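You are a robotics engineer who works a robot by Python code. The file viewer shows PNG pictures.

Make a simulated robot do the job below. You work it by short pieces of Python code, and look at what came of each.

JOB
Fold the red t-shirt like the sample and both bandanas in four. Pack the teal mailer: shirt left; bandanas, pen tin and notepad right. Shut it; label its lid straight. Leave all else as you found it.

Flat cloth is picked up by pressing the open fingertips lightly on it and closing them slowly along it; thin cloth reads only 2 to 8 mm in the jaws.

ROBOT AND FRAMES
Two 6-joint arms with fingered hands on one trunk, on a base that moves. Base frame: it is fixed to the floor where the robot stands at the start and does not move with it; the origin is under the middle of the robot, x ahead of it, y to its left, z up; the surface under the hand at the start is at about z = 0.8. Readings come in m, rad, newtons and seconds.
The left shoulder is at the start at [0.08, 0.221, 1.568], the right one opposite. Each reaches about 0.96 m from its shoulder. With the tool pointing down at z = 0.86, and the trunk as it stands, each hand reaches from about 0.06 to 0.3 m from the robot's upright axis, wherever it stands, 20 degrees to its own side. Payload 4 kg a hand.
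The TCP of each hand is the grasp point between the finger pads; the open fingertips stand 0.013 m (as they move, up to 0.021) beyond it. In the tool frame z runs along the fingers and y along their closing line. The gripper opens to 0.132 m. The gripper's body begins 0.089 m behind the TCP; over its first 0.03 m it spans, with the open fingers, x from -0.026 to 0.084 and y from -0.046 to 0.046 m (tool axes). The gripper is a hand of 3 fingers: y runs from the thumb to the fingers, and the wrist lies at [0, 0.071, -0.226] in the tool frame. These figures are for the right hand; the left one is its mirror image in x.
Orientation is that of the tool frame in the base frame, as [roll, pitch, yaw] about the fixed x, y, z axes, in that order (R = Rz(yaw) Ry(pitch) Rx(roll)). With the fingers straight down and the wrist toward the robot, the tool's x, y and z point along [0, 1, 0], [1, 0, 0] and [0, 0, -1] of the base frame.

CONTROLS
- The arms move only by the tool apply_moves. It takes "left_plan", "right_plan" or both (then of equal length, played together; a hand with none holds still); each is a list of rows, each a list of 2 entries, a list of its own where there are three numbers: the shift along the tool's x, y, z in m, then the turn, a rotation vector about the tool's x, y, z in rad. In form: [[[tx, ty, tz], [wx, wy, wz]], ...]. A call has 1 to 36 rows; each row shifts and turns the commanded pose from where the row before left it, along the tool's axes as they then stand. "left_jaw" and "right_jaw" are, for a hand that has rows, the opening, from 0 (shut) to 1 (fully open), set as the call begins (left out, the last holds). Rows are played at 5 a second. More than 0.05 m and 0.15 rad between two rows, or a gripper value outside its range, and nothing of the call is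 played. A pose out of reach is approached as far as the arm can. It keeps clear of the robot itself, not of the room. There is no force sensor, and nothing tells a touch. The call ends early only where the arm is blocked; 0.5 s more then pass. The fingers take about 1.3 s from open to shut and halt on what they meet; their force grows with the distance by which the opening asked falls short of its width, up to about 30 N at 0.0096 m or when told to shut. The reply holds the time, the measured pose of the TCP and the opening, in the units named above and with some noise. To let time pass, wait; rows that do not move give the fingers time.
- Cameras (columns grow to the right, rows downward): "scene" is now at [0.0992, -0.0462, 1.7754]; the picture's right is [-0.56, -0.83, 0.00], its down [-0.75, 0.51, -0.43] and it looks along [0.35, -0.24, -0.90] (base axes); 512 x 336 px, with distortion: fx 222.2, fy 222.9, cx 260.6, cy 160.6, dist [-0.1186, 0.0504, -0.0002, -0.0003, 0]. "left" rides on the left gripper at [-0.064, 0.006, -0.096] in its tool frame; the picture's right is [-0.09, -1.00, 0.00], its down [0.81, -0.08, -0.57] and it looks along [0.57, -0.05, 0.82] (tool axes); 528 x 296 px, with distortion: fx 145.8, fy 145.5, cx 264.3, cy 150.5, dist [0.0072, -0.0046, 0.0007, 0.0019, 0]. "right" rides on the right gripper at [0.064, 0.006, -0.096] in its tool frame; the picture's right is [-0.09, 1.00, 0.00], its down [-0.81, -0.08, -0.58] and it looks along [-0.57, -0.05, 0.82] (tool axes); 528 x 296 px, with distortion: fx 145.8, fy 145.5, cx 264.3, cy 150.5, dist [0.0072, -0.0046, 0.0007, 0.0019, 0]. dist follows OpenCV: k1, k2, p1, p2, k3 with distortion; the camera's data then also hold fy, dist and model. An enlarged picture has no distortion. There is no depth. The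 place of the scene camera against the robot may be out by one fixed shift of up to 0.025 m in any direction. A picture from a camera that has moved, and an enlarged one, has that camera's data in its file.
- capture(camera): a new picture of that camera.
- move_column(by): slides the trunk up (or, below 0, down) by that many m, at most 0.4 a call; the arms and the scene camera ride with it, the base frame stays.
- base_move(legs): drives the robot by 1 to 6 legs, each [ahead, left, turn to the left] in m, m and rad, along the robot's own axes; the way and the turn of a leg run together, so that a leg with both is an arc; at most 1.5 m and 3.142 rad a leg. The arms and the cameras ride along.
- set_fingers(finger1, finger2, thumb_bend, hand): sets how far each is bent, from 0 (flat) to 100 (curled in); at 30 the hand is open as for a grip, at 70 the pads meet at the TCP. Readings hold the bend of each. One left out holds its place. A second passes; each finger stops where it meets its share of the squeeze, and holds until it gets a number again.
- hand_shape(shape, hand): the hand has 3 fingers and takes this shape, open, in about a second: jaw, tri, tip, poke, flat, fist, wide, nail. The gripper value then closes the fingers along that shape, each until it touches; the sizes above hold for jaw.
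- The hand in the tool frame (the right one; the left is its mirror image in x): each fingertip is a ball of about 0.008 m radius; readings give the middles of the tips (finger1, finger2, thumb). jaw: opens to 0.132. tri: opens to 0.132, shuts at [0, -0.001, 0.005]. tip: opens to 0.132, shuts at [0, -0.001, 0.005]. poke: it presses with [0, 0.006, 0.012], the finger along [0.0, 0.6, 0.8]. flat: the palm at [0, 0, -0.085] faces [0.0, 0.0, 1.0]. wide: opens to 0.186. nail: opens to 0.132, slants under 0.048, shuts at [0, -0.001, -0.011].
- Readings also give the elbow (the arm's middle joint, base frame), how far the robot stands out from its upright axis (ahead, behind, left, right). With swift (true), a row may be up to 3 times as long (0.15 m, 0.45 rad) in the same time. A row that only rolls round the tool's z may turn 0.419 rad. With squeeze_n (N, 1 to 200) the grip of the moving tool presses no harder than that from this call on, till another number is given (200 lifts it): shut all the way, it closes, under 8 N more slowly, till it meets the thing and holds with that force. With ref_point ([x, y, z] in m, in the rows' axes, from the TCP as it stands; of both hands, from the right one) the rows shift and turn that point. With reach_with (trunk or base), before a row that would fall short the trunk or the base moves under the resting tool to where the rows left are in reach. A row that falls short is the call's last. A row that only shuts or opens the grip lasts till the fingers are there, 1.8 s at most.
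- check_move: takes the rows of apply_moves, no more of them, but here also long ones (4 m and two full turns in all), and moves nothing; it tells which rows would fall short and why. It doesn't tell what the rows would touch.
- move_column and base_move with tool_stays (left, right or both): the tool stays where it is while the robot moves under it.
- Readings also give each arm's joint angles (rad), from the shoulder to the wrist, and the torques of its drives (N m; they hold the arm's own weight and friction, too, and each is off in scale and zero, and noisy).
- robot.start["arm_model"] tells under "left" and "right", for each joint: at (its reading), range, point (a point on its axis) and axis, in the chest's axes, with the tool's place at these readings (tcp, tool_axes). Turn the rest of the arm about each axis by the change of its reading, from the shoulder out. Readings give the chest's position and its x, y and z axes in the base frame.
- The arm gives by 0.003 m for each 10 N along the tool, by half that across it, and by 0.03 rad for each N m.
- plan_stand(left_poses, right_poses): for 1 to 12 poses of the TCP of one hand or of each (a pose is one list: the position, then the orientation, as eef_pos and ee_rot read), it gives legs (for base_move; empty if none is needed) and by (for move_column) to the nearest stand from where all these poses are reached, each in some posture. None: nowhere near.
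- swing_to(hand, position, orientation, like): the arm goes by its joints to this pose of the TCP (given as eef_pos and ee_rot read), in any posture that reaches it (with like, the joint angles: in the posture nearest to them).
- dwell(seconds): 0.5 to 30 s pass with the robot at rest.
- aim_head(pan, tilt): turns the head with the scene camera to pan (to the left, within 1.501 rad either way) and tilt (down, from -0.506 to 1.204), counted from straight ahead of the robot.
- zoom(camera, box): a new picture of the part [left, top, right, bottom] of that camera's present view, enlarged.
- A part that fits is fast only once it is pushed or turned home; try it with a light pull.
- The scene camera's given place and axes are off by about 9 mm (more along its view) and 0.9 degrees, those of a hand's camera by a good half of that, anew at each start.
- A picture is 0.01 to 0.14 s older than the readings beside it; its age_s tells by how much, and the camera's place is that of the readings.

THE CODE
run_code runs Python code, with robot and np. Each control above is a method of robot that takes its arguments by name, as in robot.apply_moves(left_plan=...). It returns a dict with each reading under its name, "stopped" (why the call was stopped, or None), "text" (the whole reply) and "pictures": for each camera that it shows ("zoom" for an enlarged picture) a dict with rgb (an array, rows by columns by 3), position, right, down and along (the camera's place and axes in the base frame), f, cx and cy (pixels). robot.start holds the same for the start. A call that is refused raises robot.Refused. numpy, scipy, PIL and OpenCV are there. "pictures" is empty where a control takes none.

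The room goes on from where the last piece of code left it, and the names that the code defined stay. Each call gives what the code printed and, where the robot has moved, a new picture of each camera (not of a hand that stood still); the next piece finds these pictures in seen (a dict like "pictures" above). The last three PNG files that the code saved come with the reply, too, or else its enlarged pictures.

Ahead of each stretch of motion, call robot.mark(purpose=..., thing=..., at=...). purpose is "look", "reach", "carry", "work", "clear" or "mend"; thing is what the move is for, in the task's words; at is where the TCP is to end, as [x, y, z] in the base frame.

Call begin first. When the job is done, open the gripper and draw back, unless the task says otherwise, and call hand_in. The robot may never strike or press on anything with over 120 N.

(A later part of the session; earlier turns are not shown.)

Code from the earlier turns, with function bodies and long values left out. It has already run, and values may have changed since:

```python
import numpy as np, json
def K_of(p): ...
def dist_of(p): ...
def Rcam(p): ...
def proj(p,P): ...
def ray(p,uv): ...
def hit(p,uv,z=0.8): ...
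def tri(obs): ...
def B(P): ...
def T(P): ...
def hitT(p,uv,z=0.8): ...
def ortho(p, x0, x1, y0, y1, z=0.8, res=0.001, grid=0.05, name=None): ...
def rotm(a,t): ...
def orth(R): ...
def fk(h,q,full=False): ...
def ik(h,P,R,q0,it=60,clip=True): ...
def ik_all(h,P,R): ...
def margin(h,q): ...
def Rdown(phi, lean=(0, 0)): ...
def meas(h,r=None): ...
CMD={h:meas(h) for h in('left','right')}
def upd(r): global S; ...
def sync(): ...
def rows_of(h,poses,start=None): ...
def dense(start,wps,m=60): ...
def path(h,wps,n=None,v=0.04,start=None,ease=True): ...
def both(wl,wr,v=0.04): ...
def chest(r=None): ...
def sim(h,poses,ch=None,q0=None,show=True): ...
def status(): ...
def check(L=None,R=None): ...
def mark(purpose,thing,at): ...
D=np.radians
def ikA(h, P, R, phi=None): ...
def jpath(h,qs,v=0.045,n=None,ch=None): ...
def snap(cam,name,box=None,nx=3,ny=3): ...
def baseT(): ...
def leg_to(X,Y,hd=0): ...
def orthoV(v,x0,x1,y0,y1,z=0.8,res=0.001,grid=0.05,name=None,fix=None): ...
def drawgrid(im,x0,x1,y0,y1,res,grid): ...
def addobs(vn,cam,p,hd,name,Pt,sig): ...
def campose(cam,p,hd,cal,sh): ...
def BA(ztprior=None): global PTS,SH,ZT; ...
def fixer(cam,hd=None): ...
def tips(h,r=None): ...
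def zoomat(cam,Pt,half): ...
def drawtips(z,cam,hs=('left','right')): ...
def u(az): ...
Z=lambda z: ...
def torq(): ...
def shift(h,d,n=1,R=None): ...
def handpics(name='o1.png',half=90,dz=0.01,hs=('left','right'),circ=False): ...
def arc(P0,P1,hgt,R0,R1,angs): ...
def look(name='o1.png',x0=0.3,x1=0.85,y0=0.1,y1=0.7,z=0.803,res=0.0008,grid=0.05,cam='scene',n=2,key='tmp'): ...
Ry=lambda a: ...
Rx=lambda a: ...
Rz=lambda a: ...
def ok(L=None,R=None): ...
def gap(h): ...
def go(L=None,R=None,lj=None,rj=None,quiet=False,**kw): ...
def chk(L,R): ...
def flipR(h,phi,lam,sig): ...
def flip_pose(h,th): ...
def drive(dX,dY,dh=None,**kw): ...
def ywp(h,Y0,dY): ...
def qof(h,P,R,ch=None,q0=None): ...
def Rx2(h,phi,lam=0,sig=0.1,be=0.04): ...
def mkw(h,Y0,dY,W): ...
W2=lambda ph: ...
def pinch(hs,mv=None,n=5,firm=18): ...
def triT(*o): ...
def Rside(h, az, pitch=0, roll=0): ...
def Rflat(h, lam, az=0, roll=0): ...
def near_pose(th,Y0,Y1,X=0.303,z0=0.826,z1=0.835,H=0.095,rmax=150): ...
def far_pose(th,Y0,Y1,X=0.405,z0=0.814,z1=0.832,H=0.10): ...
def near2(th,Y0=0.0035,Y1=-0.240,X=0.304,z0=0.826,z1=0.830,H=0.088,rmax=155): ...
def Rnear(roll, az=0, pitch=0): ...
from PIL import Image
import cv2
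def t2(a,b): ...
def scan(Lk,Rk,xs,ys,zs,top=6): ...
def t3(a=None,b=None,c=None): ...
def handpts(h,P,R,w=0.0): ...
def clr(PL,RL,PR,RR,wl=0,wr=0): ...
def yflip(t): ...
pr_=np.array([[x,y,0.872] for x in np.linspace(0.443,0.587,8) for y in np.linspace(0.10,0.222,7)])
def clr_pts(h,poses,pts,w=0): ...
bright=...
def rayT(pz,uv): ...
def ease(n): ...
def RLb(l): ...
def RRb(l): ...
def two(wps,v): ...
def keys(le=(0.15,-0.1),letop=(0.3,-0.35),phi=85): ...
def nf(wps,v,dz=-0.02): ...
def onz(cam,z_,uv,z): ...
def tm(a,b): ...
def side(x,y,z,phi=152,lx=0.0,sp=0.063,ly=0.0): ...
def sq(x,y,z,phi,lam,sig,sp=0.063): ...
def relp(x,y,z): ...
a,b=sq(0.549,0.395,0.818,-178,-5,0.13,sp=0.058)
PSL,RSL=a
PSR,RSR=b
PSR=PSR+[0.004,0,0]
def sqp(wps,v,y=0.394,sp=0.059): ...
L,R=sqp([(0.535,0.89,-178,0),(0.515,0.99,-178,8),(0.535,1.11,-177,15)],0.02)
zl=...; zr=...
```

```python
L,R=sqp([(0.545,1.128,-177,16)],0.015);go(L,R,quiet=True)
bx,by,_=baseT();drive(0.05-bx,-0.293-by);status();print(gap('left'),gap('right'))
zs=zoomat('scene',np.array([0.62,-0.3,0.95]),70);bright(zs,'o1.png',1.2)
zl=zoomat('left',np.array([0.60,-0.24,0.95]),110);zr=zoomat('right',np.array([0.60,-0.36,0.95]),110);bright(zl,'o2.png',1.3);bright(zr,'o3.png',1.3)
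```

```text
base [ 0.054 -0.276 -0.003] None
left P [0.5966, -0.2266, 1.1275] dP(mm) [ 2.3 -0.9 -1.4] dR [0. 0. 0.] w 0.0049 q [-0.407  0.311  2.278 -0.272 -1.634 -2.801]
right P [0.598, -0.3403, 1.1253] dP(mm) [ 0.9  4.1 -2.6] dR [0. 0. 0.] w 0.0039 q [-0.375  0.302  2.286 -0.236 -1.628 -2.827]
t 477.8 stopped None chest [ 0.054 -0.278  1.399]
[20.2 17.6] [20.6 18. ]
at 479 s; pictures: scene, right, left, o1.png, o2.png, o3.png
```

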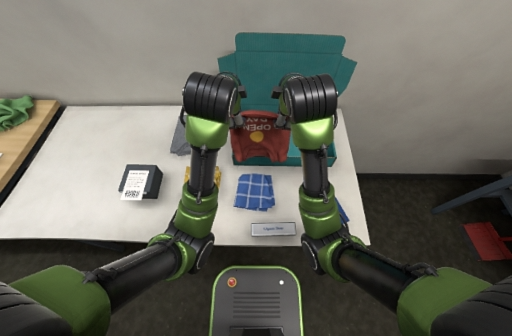

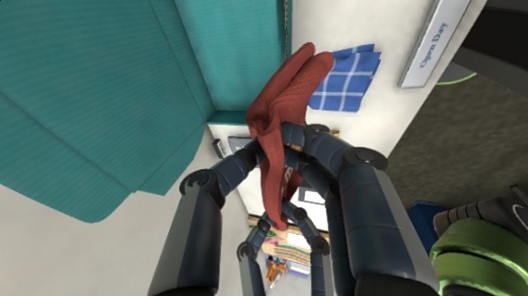

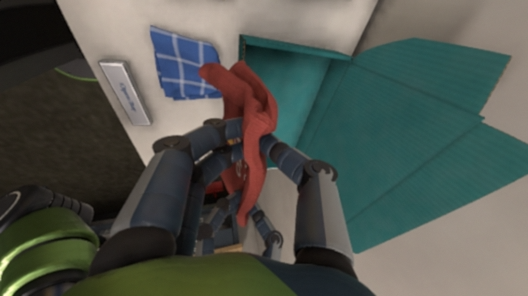

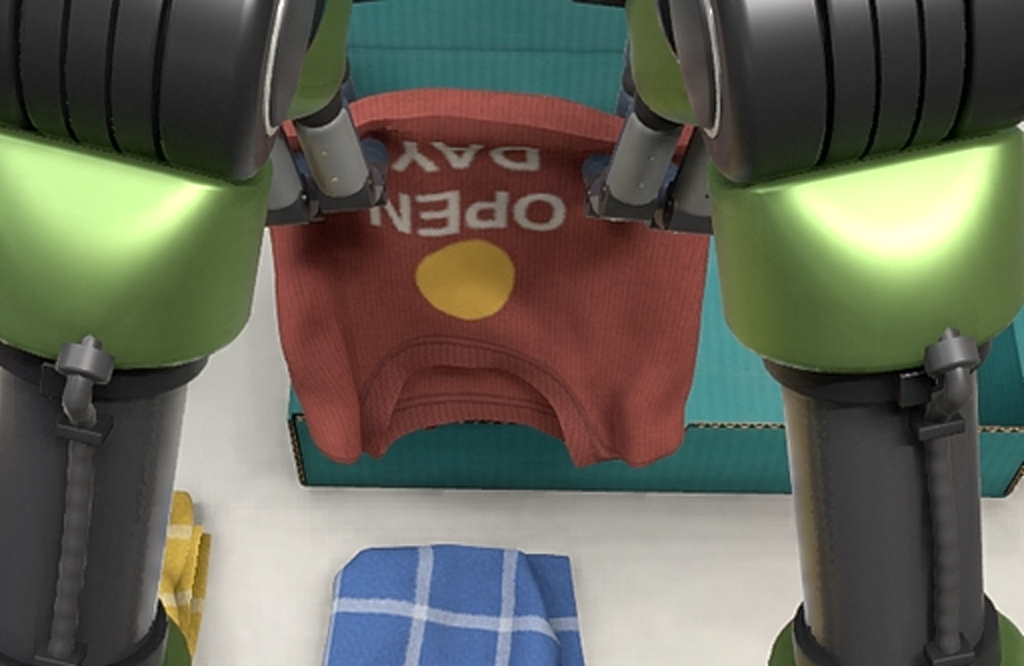

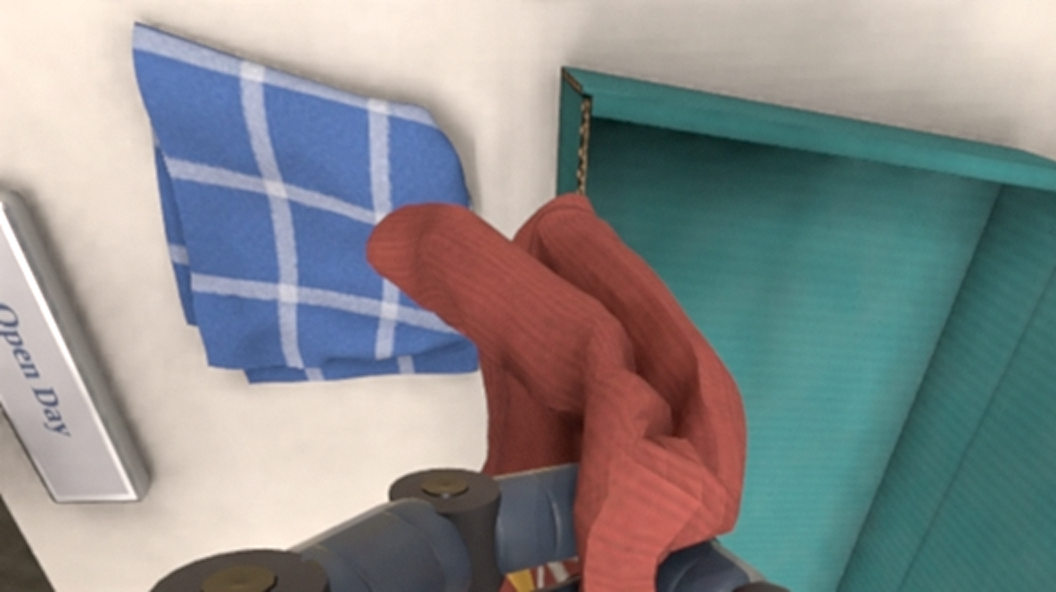

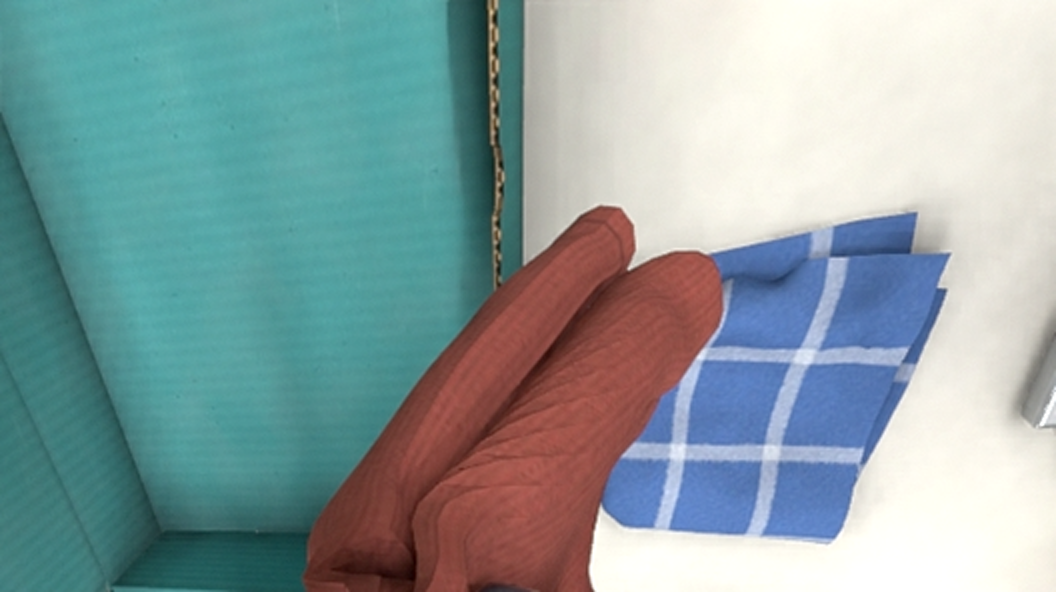

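```python
L,R=sqp([(0.655,1.112,-178,16),(0.669,1.06,-178,16),(0.671,1.02,-178,16),(0.765,0.925,-178,18)],0.016,y=-0.302)
sim('left',L);sim('right',R)
mark('carry','red t-shirt',[0.838,-0.243,0.842])
if ok(L,R):
    go(L,R);print(gap('left'),gap('right'))
    zs=zoomat('scene',np.array([0.72,-0.3,0.85]),60);bright(zs,'o1.png',1.2)
    zl=zoomat('left',np.array([0.71,-0.23,0.82]),150);zr=zoomat('right',np.array([0.71,-0.37,0.82]),150);bright(zl,'o2.png',1.3);bright(zr,'o3.png',1.3)
```

```text
left n 24 err 0.0000 margin 0.20 q_end [-0.312  0.408  1.407 -0.256 -0.827 -2.691]
right n 24 err 0.0000 margin 0.13 q_end [-0.215  0.37   1.464 -0.143 -0.827 -2.819]
left P [0.7694, -0.2438, 0.9224] dP(mm) [ 4.4 -0.8 -2.6] dR [-0.001  0.004 -0.007] w 0.0049 q [-0.311  0.405  1.415 -0.248 -0.831 -2.7  ]
right P [0.7655, -0.3586, 0.9228] dP(mm) [ 0.5  2.4 -2.2] dR [-0.     0.002 -0.002] w 0.0039 q [-0.225  0.36   1.484 -0.157 -0.836 -2.806]
t 483.9 stopped None chest [ 0.055 -0.279  1.399]
[20.2 17.6] [20.6 18. ]
at 485 s; pictures: scene, right, left, o1.png, o2.png, o3.png
```

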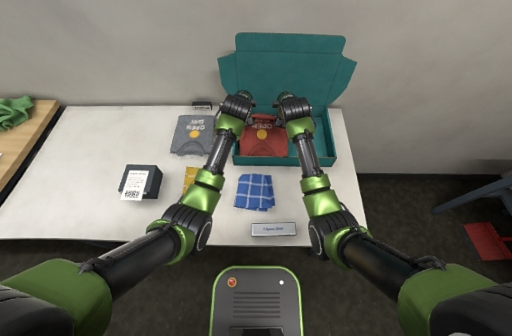

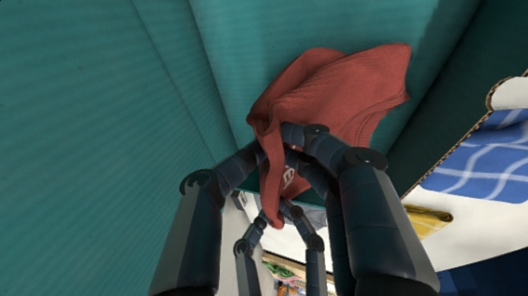

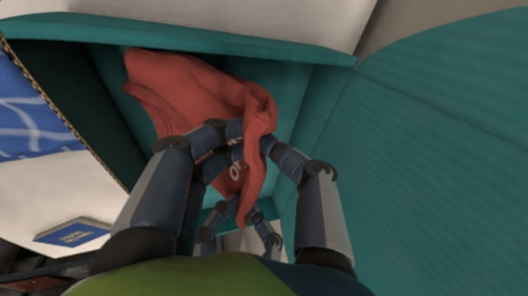

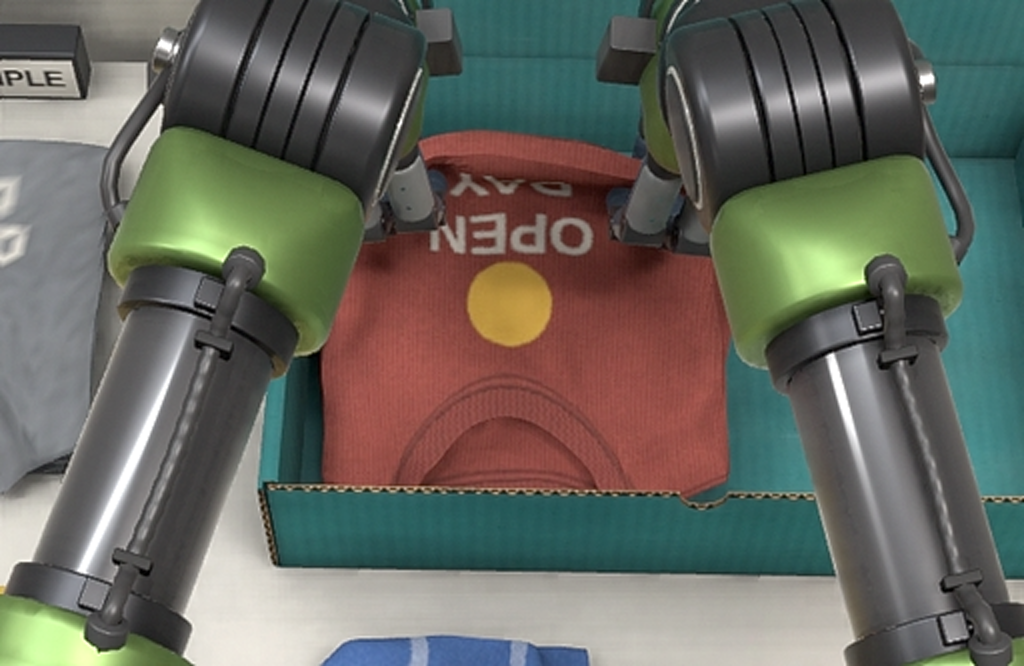

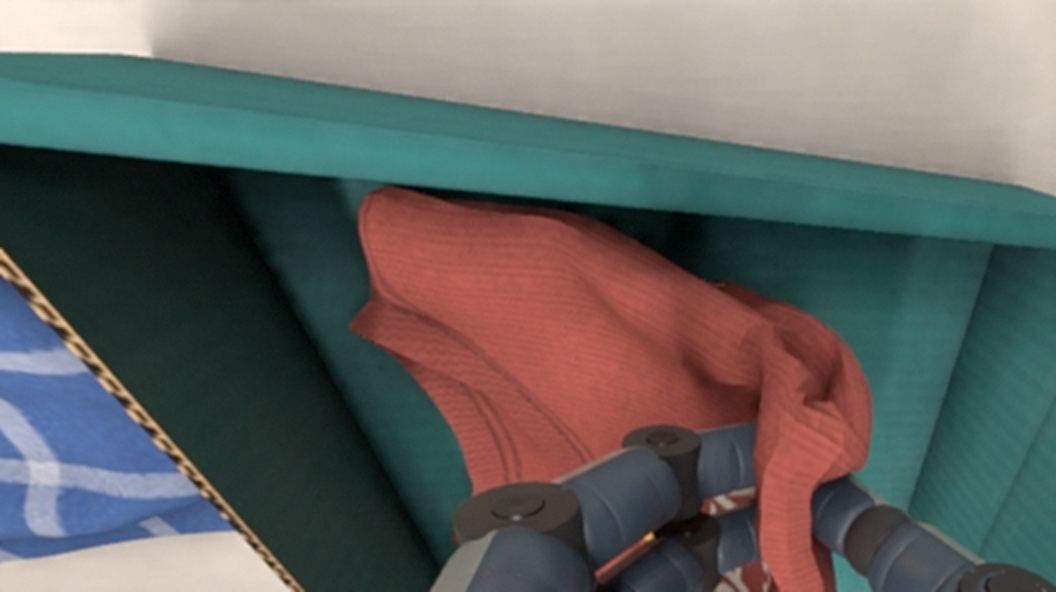

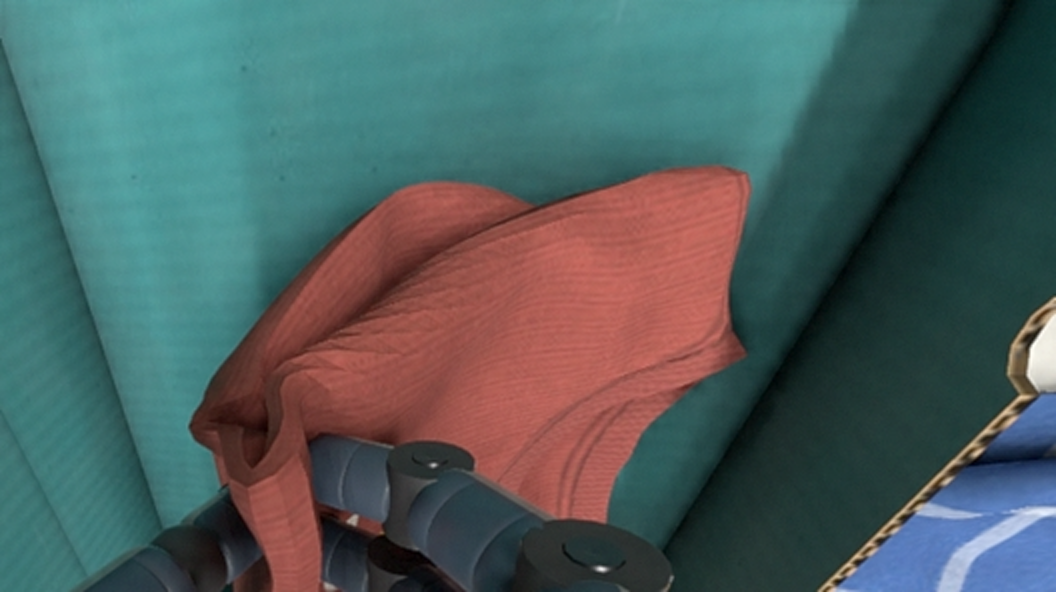

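```python
L,R=sqp([(0.83,0.865,-178,18),(0.832,0.838,-178,14)],0.014,y=-0.302)
L=[(p-np.array([0.003,0,0])*(i+1)/len(L),r) for i,(p,r) in enumerate(L)]
sim('left',L);sim('right',R)
if ok(L,R):
    go(L,R);print(tips('left'),tips('right'))
    zl=zoomat('left',np.array([0.79,-0.23,0.82]),170);zr=zoomat('right',np.array([0.79,-0.37,0.82]),170);bright(zl,'o2.png',1.4);bright(zr,'o3.png',1.4)
    zs=zoomat('scene',np.array([0.76,-0.3,0.83]),50);bright(zs,'o1.png',1.2)
```

```text
left n 11 err 0.0000 margin 0.31 q_end [-0.272  0.685  0.719 -0.313 -0.485 -2.594]
right n 11 err 0.0000 margin 0.18 q_end [-0.187  0.642  0.795 -0.156 -0.497 -2.784]
left P [0.8315, -0.2442, 0.8379] dP(mm) [ 2.5 -1.2 -0.1] dR [ 0.001 -0.005 -0.005] w 0.0049 q [-0.272  0.67   0.749 -0.3   -0.49  -2.609]
right P [0.8338, -0.3579, 0.8369] dP(mm) [ 1.8  3.1 -1.1] dR [ 0.001 -0.007  0.002] w 0.0039 q [-0.195  0.628  0.824 -0.173 -0.504 -2.766]
t 491.6 stopped None chest [ 0.056 -0.278  1.399]
[[ 0.821 -0.233  0.83 ]
 [ 0.824 -0.257  0.832]
 [ 0.841 -0.245  0.837]] [[ 0.821 -0.369  0.828]
 [ 0.824 -0.345  0.83 ]
 [ 0.839 -0.358  0.835]]
at 492 s; pictures: scene, right, left, o2.png, o3.png, o1.png
```

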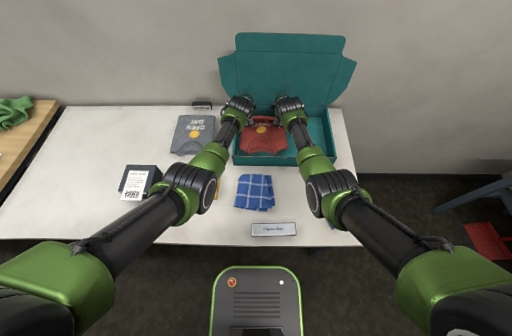

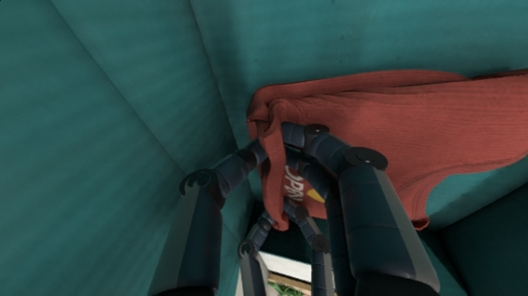

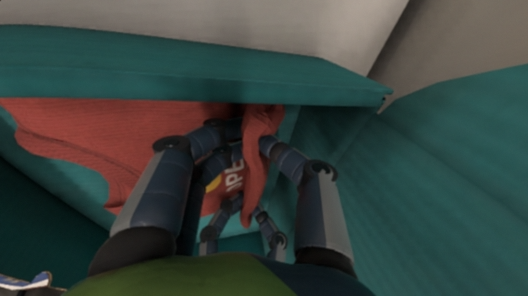

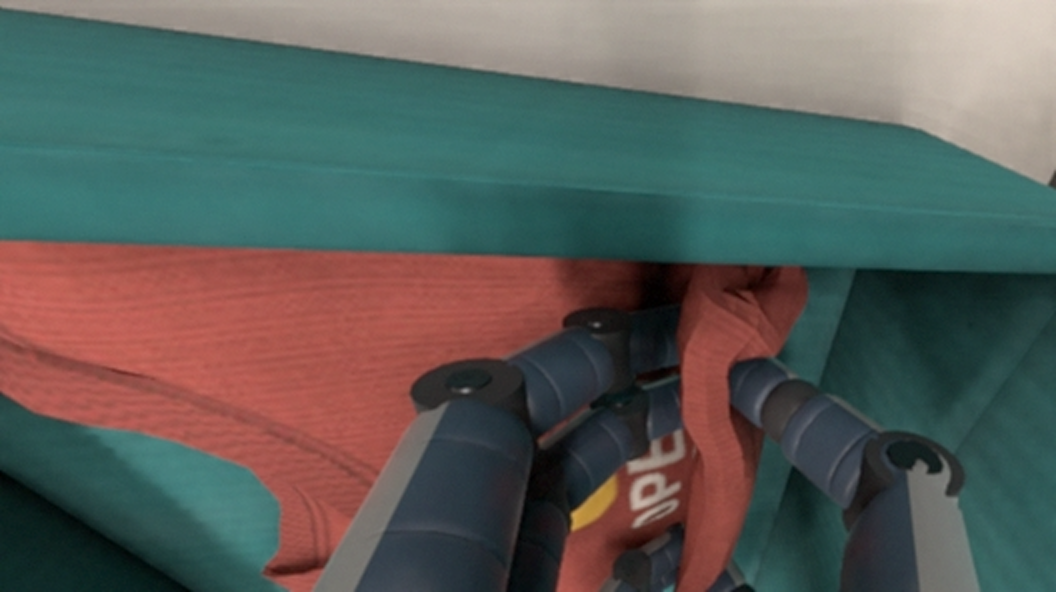

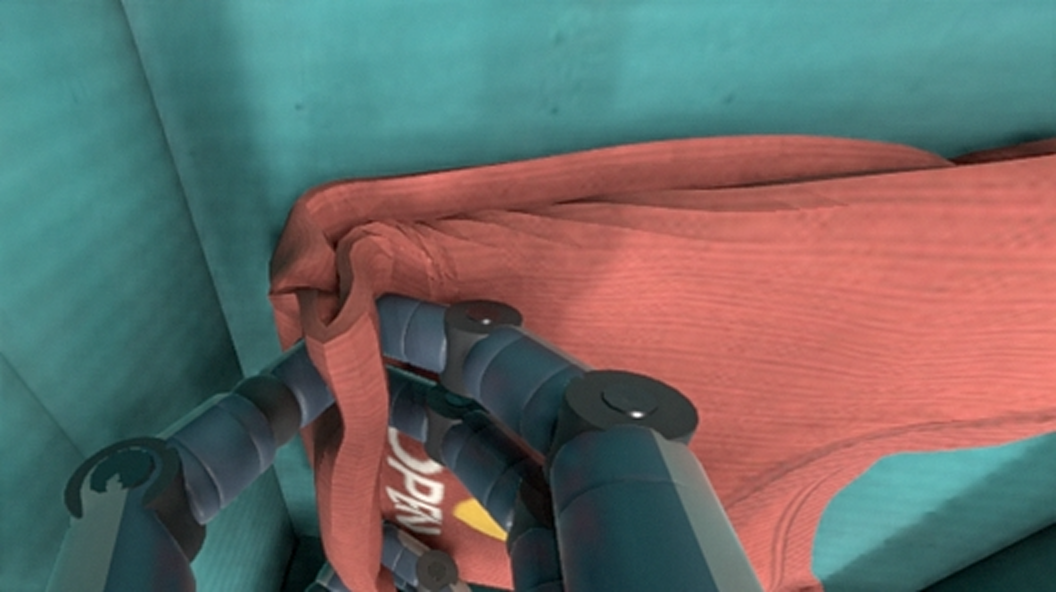

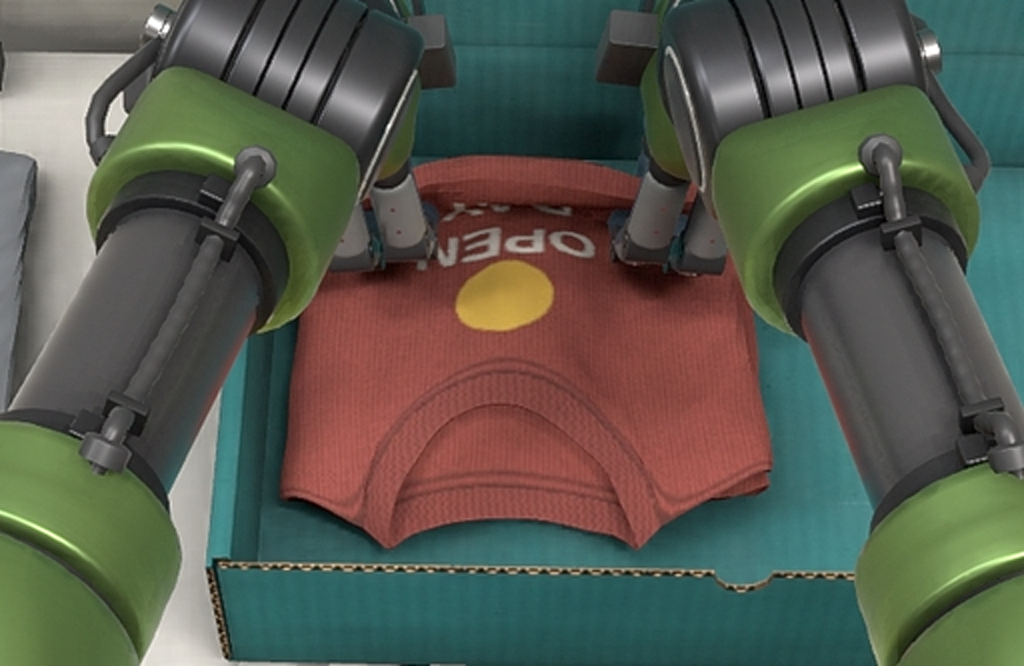

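```python
mark('clear','red t-shirt',[0.80,-0.243,0.92])
go(shift('left',[-0.016,0,-0.001],4),shift('right',[-0.016,0,0.001],4),lj=0.036/0.132,rj=0.036/0.132,quiet=True)
PL,RL=CMD['left'];PRr,RR=CMD['right']
L,R=both([(PL+[-0.004,0,0.04],RL),(PL+[-0.03,0.01,0.10],RL)],[(PRr+[-0.004,0,0.04],RR),(PRr+[-0.03,-0.0,0.10],RR)],v=0.02)
if ok(L,R):go(L,R)
zs=zoomat('scene',np.array([0.76,-0.3,0.83]),50);bright(zs,'o1.png',1.2)
zr=zoomat('right',np.array([0.79,-0.33,0.82]),170);bright(zr,'o2.png',1.4)
for P,phi,le in(([0.492,-0.063,0.815],170,(0,0)),([0.52,-0.09,1.02],170,(0.25,0)),([0.845,-0.485,1.02],165,(0.35,0)),([0.845,-0.485,0.94],165,(0.35,0)),([0.75,-0.485,0.83],165,(0.1,0)),([0.51,-0.215,0.815],90,(0,0)),([0.81,-0.54,0.95],90,(0.3,0)),([0.81,-0.43,0.845],90,(0.2,0))):
    print(P,phi,qof('right',P,Rdown(D(phi),le)).round(2))
```

```text
left P [0.7846, -0.2345, 0.9368] dP(mm) [ 1.6 -1.5 -0.2] dR [ 0.001  0.004 -0.004] w 0.036 q [-0.278  0.489  1.347 -0.183 -0.904 -2.758]
right P [0.7864, -0.3573, 0.9376] dP(mm) [ 0.4  3.7 -1.4] dR [-0.003  0.001  0.002] w 0.036 q [-0.215  0.466  1.389 -0.124 -0.913 -2.831]
t 494.9 stopped None chest [ 0.055 -0.278  1.399]
[0.492, -0.063, 0.815] 170 [-0.99  0.43  1.16 -0.65 -1.33 -1.9 ]
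[0.52, -0.09, 1.02] 170 [-1.    0.42  1.72 -0.83 -1.6  -2.21]
[0.845, -0.485, 1.02] 165 [-0.05  0.6   1.37 -0.26 -0.96 -2.76]
[0.845, -0.485, 0.94] 165 [-0.05  0.56  1.2  -0.31 -0.76 -2.68]
[0.75, -0.485, 0.83] 165 [-0.06  0.42  1.2  -0.27 -0.86 -2.72]
[0.51, -0.215, 0.815] 90 [-0.75  0.38  1.23 -0.56 -2.06 -0.98]
[0.81, -0.54, 0.95] 90 [-0.04  0.7   1.07 -0.71 -1.52 -1.47]
[0.81, -0.43, 0.845] 90 [-0.21  0.89  0.44 -0.73 -1.36 -1.12]
at 495 s; pictures: scene, right, left, o1.png, o2.png
```

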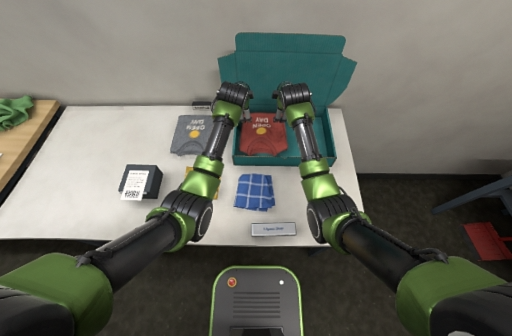

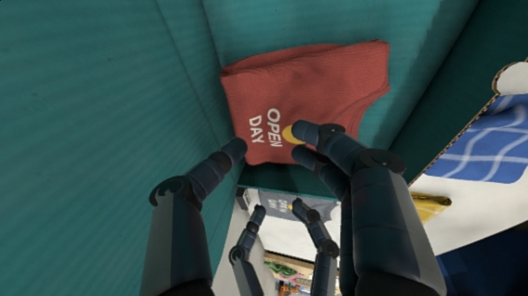

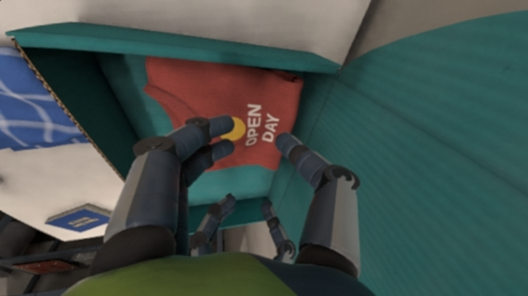

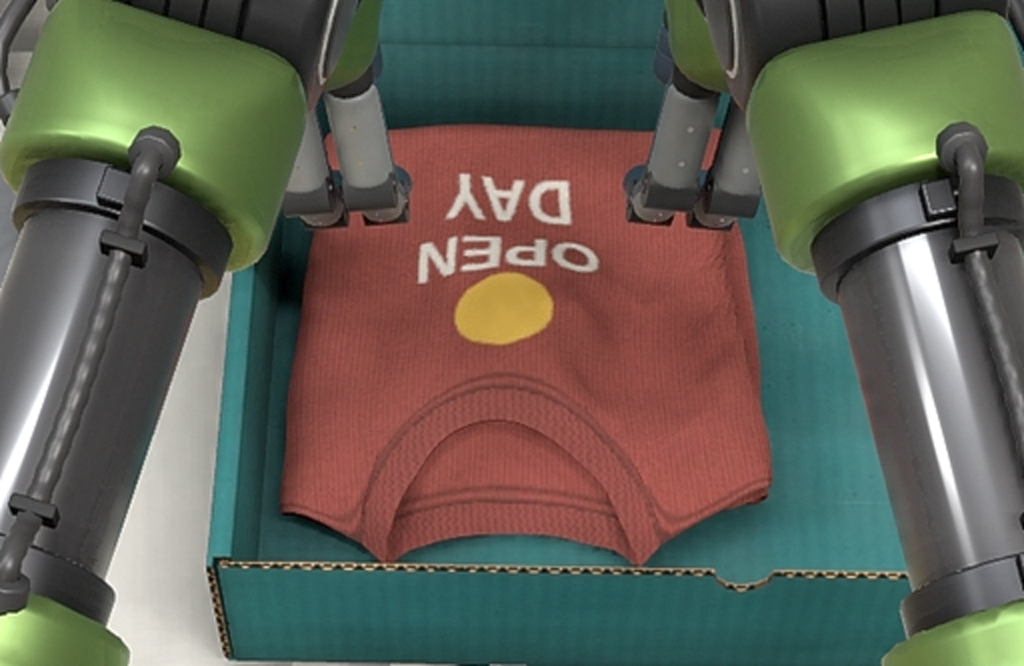

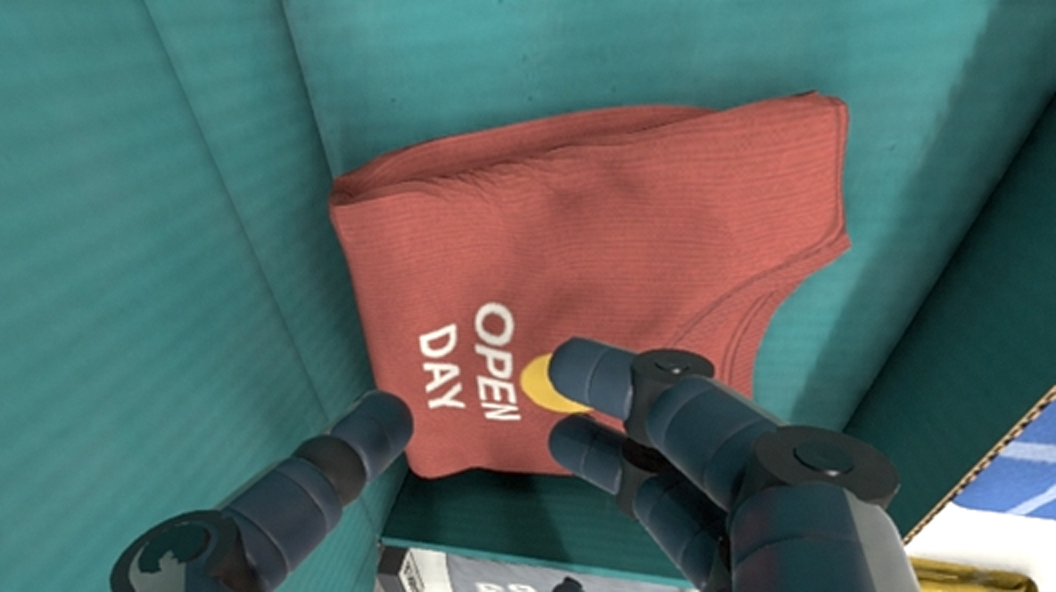

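```python
PY=np.array([0.491,-0.064,0.8145]);RY=Rdown(D(176),(0.04,0))
mark('reach','yellow bandana',PY)
L,R=both([(np.array([0.70,-0.04,0.97]),Rdown(D(-168),(0.3,-0.15))),(np.array([0.60,0.16,0.99]),Rdown(D(-160),(0.3,-0.15)))],[(np.array([0.62,-0.20,0.94]),Rdown(D(177),(0.15,0.08))),(np.array([0.51,-0.085,0.89]),RY),(PY+Z(0.035),RY)],v=0.045)
sim('left',L);sim('right',R);print(min(clr(*a,*b,0.036,0.036)[0] for a,b in zip(L,R)))
if ok(L,R):
    go(L,R);print(tips('right'))
    look('o1.png',0.44,0.64,-0.16,0.04,z=0.806,res=0.0003,cam='right',grid=0.02)
    zr=zoomat('right',PY,110);bright(zr,'o2.png',1.1)
```

```text
left n 12 err 0.0706 margin 0.00 q_end [ 0.581  0.166  1.979  0.37  -1.259 -3.002]
right n 12 err 0.0000 margin 0.19 q_end [-1.     0.385  1.316 -0.649 -1.342 -2.036]
0.069
left hand would fall short: row 8, 9, 10, 11, 12 (row 8: joint 6 at its end (1 is at the shoulder); short by 0.013 m and 0.017 rad; another posture of the arm reaches the last pose; with reach_with the robot looks for a place from which the rows are in reach)
left fingertips at the last pose, as now bent (base frame): [[0.567, -0.193, 0.974], [0.56, -0.215, 0.98], [0.614, -0.215, 0.99]]
right fingertips at the last pose, as now bent (base frame): [[0.346, -0.321, 0.84], [0.36, -0.301, 0.84], [0.394, -0.344, 0.844]]
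at 495 s; pictures: scene
```

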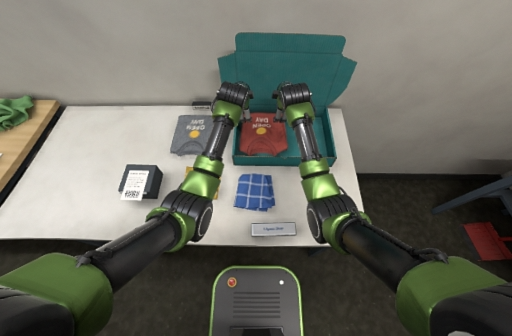

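```python
L,R=both([(np.array([0.71,-0.05,0.97]),Rdown(D(-158),(0.3,-0.15))),(np.array([0.62,0.13,0.99]),Rdown(D(-142),(0.3,-0.15)))],[(np.array([0.62,-0.20,0.94]),Rdown(D(177),(0.15,0.08))),(np.array([0.51,-0.085,0.89]),RY),(PY+Z(0.035),RY)],v=0.045)
sim('left',L);sim('right',R);print(min(clr(*a,*b,0.036,0.036)[0] for a,b in zip(L,R)))
if ok(L,R):
    go(L,R);print(tips('right'))
    look('o1.png',0.44,0.64,-0.16,0.04,z=0.806,res=0.0003,cam='right',grid=0.02)
    zr=zoomat('right',PY,110);bright(zr,'o2.png',1.1)
```

```text
left n 12 err 0.0000 margin 0.20 q_end [ 0.44   0.173  1.984  0.045 -1.271 -2.798]
right n 12 err 0.0000 margin 0.19 q_end [-1.     0.385  1.316 -0.649 -1.342 -2.036]
0.068
left P [0.6245, 0.1297, 0.9879] dP(mm) [ 4.5 -0.3 -2.1] dR [-0.002  0.003 -0.003] w 0.036 q [ 0.44   0.178  1.976  0.049 -1.272 -2.8  ]
right P [0.4929, -0.0601, 0.8468] dP(mm) [ 1.9  3.9 -2.7] dR [-0.004  0.003  0.003] w 0.036 q [-1.005  0.396  1.295 -0.653 -1.34  -2.03 ]
t 498.6 stopped None chest [ 0.055 -0.275  1.399]
[[ 0.467 -0.071  0.841]
 [ 0.468 -0.047  0.841]
 [ 0.519 -0.062  0.844]]
at 499 s; pictures: scene, right, left, o1.png, o2.png
```

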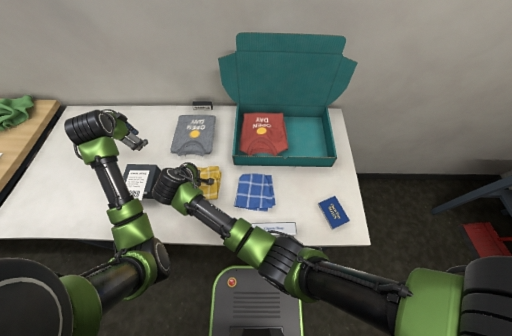

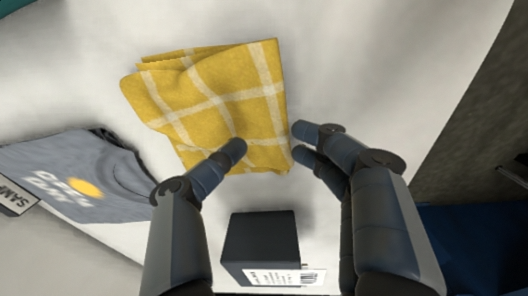

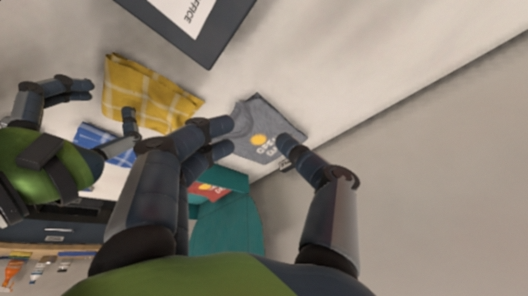

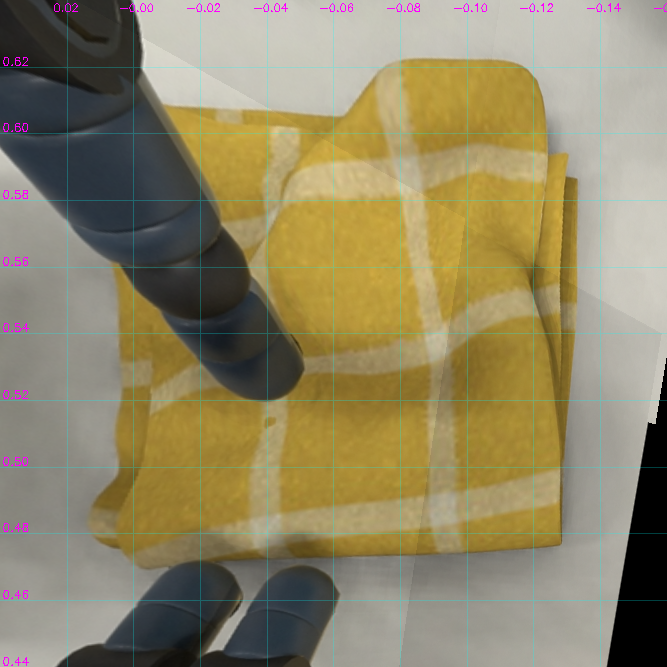

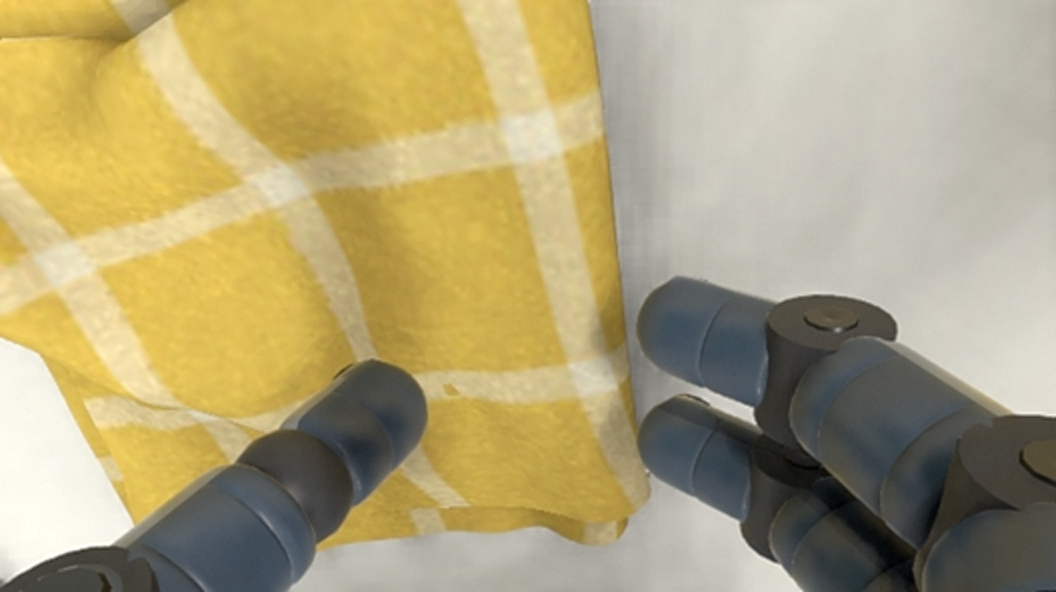

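```python
PY=np.array([0.4865,-0.067,0.817])
go(None,path('right',[(PY,RY)],v=0.012),quiet=True);print(tips('right'))
pinch(['right'],mv={'right':[0.003,0,0.001]},n=6,firm=25)
zr=zoomat('right',PY,130);bright(zr,'o1.png',1.1)
```

```text
[[ 0.463 -0.075  0.81 ]
 [ 0.463 -0.052  0.81 ]
 [ 0.515 -0.066  0.813]]
slow [array([17.5, 16.6])]
firm [array([14.5, 12.8])]
at 502 s; pictures: scene, right, o1.png
```

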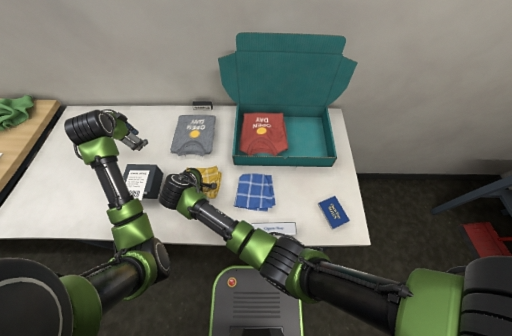

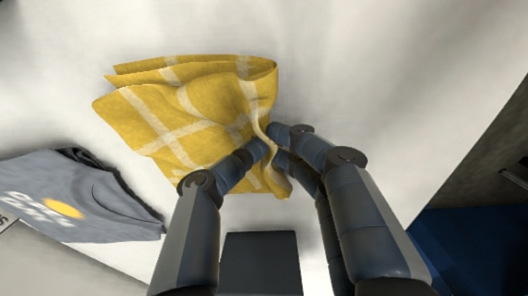

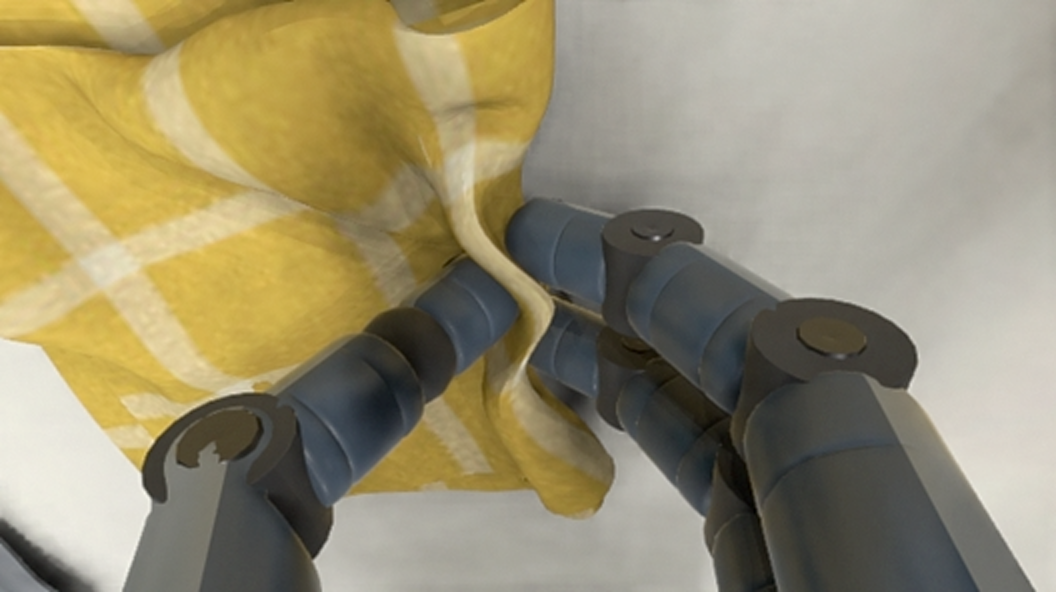

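```python
mark('carry','yellow bandana',[0.75,-0.485,0.835])
R=path('right',[(np.array([0.51,-0.067,0.87]),Rdown(D(176),(0.1,0))),(np.array([0.555,-0.075,0.95]),Rdown(D(176),(0.2,0))),(np.array([0.57,-0.13,1.025]),Rdown(D(175),(0.28,0)))],v=0.02)
sim('right',R);print(min(clr(*CMD['left'],*b,0.036,0)[0] for b in R))
if ok(None,R):
    go(None,R);print(gap('right'))
    P_=meas('right')[0]-Z(0.07)
    zl=zoomat('left',P_,80);bright(zl,'o1.png',1.2);zr=zoomat('right',P_,110);bright(zr,'o2.png',1.1)
```

```text
right n 15 err 0.0000 margin 0.54 q_end [-0.873  0.386  1.768 -0.737 -1.471 -2.366]
0.091
left P [0.6245, 0.1299, 0.9878] dP(mm) [ 4.5 -0.1 -2.2] dR [-0.002  0.003 -0.003] w 0.036 q [ 0.442  0.178  1.976  0.051 -1.272 -2.8  ]
right P [0.5713, -0.1237, 1.0228] dP(mm) [ 1.3  6.3 -2.2] dR [-0.003  0.001  0.002] w 0.0001 q [-0.887  0.396  1.751 -0.749 -1.471 -2.356]
t 506.0 stopped None chest [ 0.055 -0.275  1.399]
[14.5 12.8]
at 507 s; pictures: scene, right, o1.png, o2.png
```

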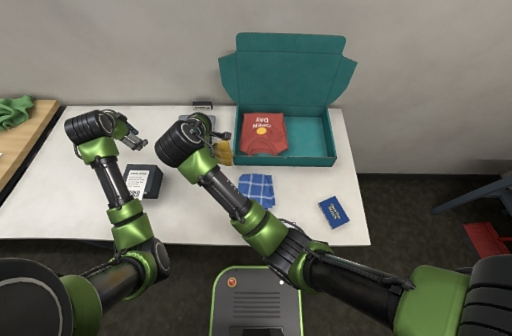

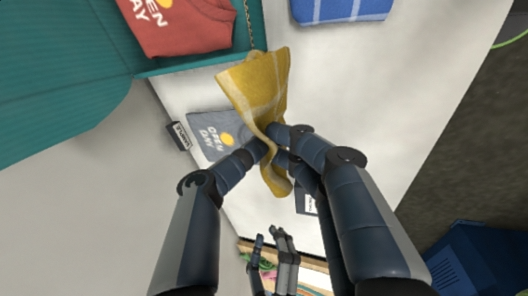

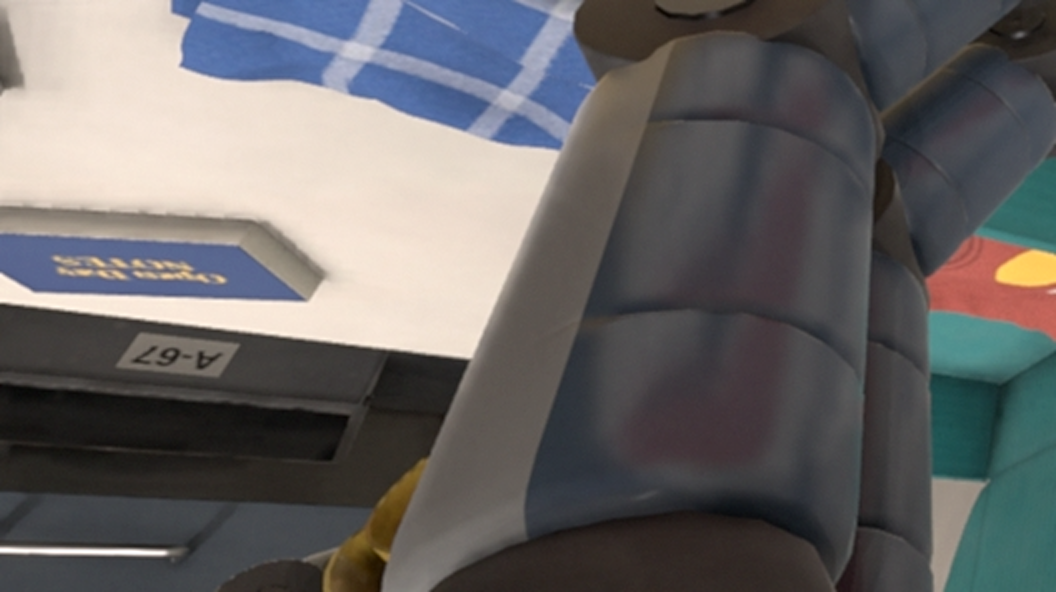

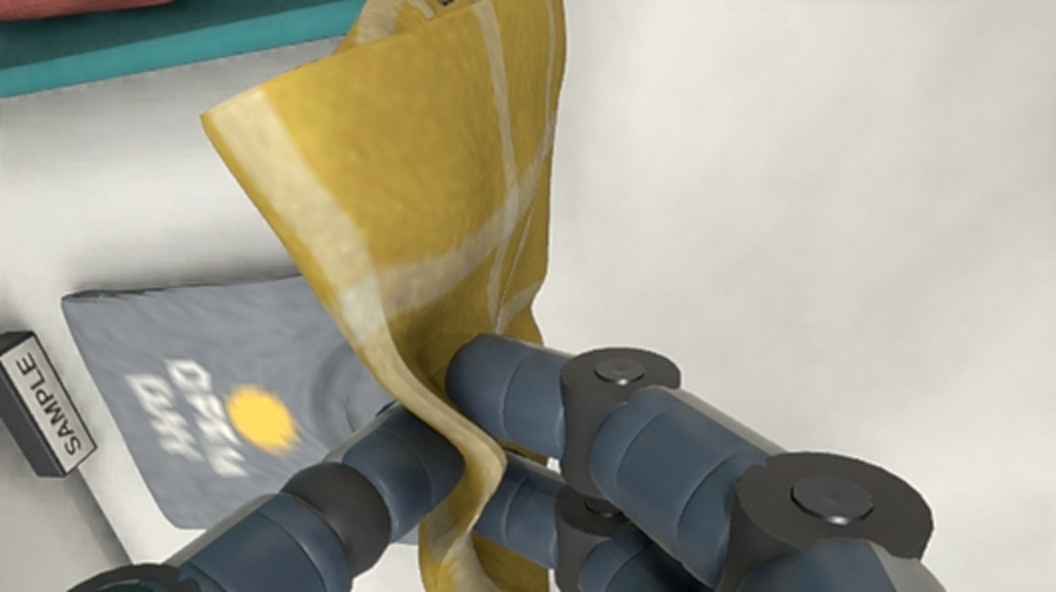

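```python
R=path('right',[(np.array([0.68,-0.40,1.03]),Rdown(D(174),(0.32,0))),(np.array([0.80,-0.485,1.02]),Rdown(D(172),(0.36,0))),(np.array([0.843,-0.488,0.95]),Rdown(D(172),(0.38,0)))],v=0.03)
sim('right',R)
lid_=np.array([[0.884,y,z] for y in np.linspace(-0.64,-0.13,52) for z in np.linspace(0.80,1.2,41)])
print(clr_pts('right',R,lid_))
if ok(None,R):
    go(None,R);upd(robot.dwell(seconds=0.5))
    P_=meas('right')[0]-Z(0.08)
    zs=zoomat('scene',P_,35);bright(zs,'o1.png',1.2);zr=zoomat('right',P_,170);bright(zr,'o2.png',1.3)
```

```text
right n 22 err 0.0000 margin 0.06 q_end [-0.028  0.53   1.263 -0.17  -0.729 -2.891]
0.011
left P [0.6244, 0.1293, 0.9881] dP(mm) [ 4.4 -0.7 -1.9] dR [-0.002  0.003 -0.003] w 0.036 q [ 0.443  0.178  1.979  0.052 -1.272 -2.801]
right P [0.8437, -0.4851, 0.9484] dP(mm) [ 0.7  2.9 -1.6] dR [-0.002 -0.004 -0.002] w 0.0001 q [-0.042  0.52   1.279 -0.195 -0.731 -2.868]
t 511.7 stopped None chest [ 0.054 -0.277  1.399]
at 512 s; pictures: scene, right, o1.png, o2.png
```

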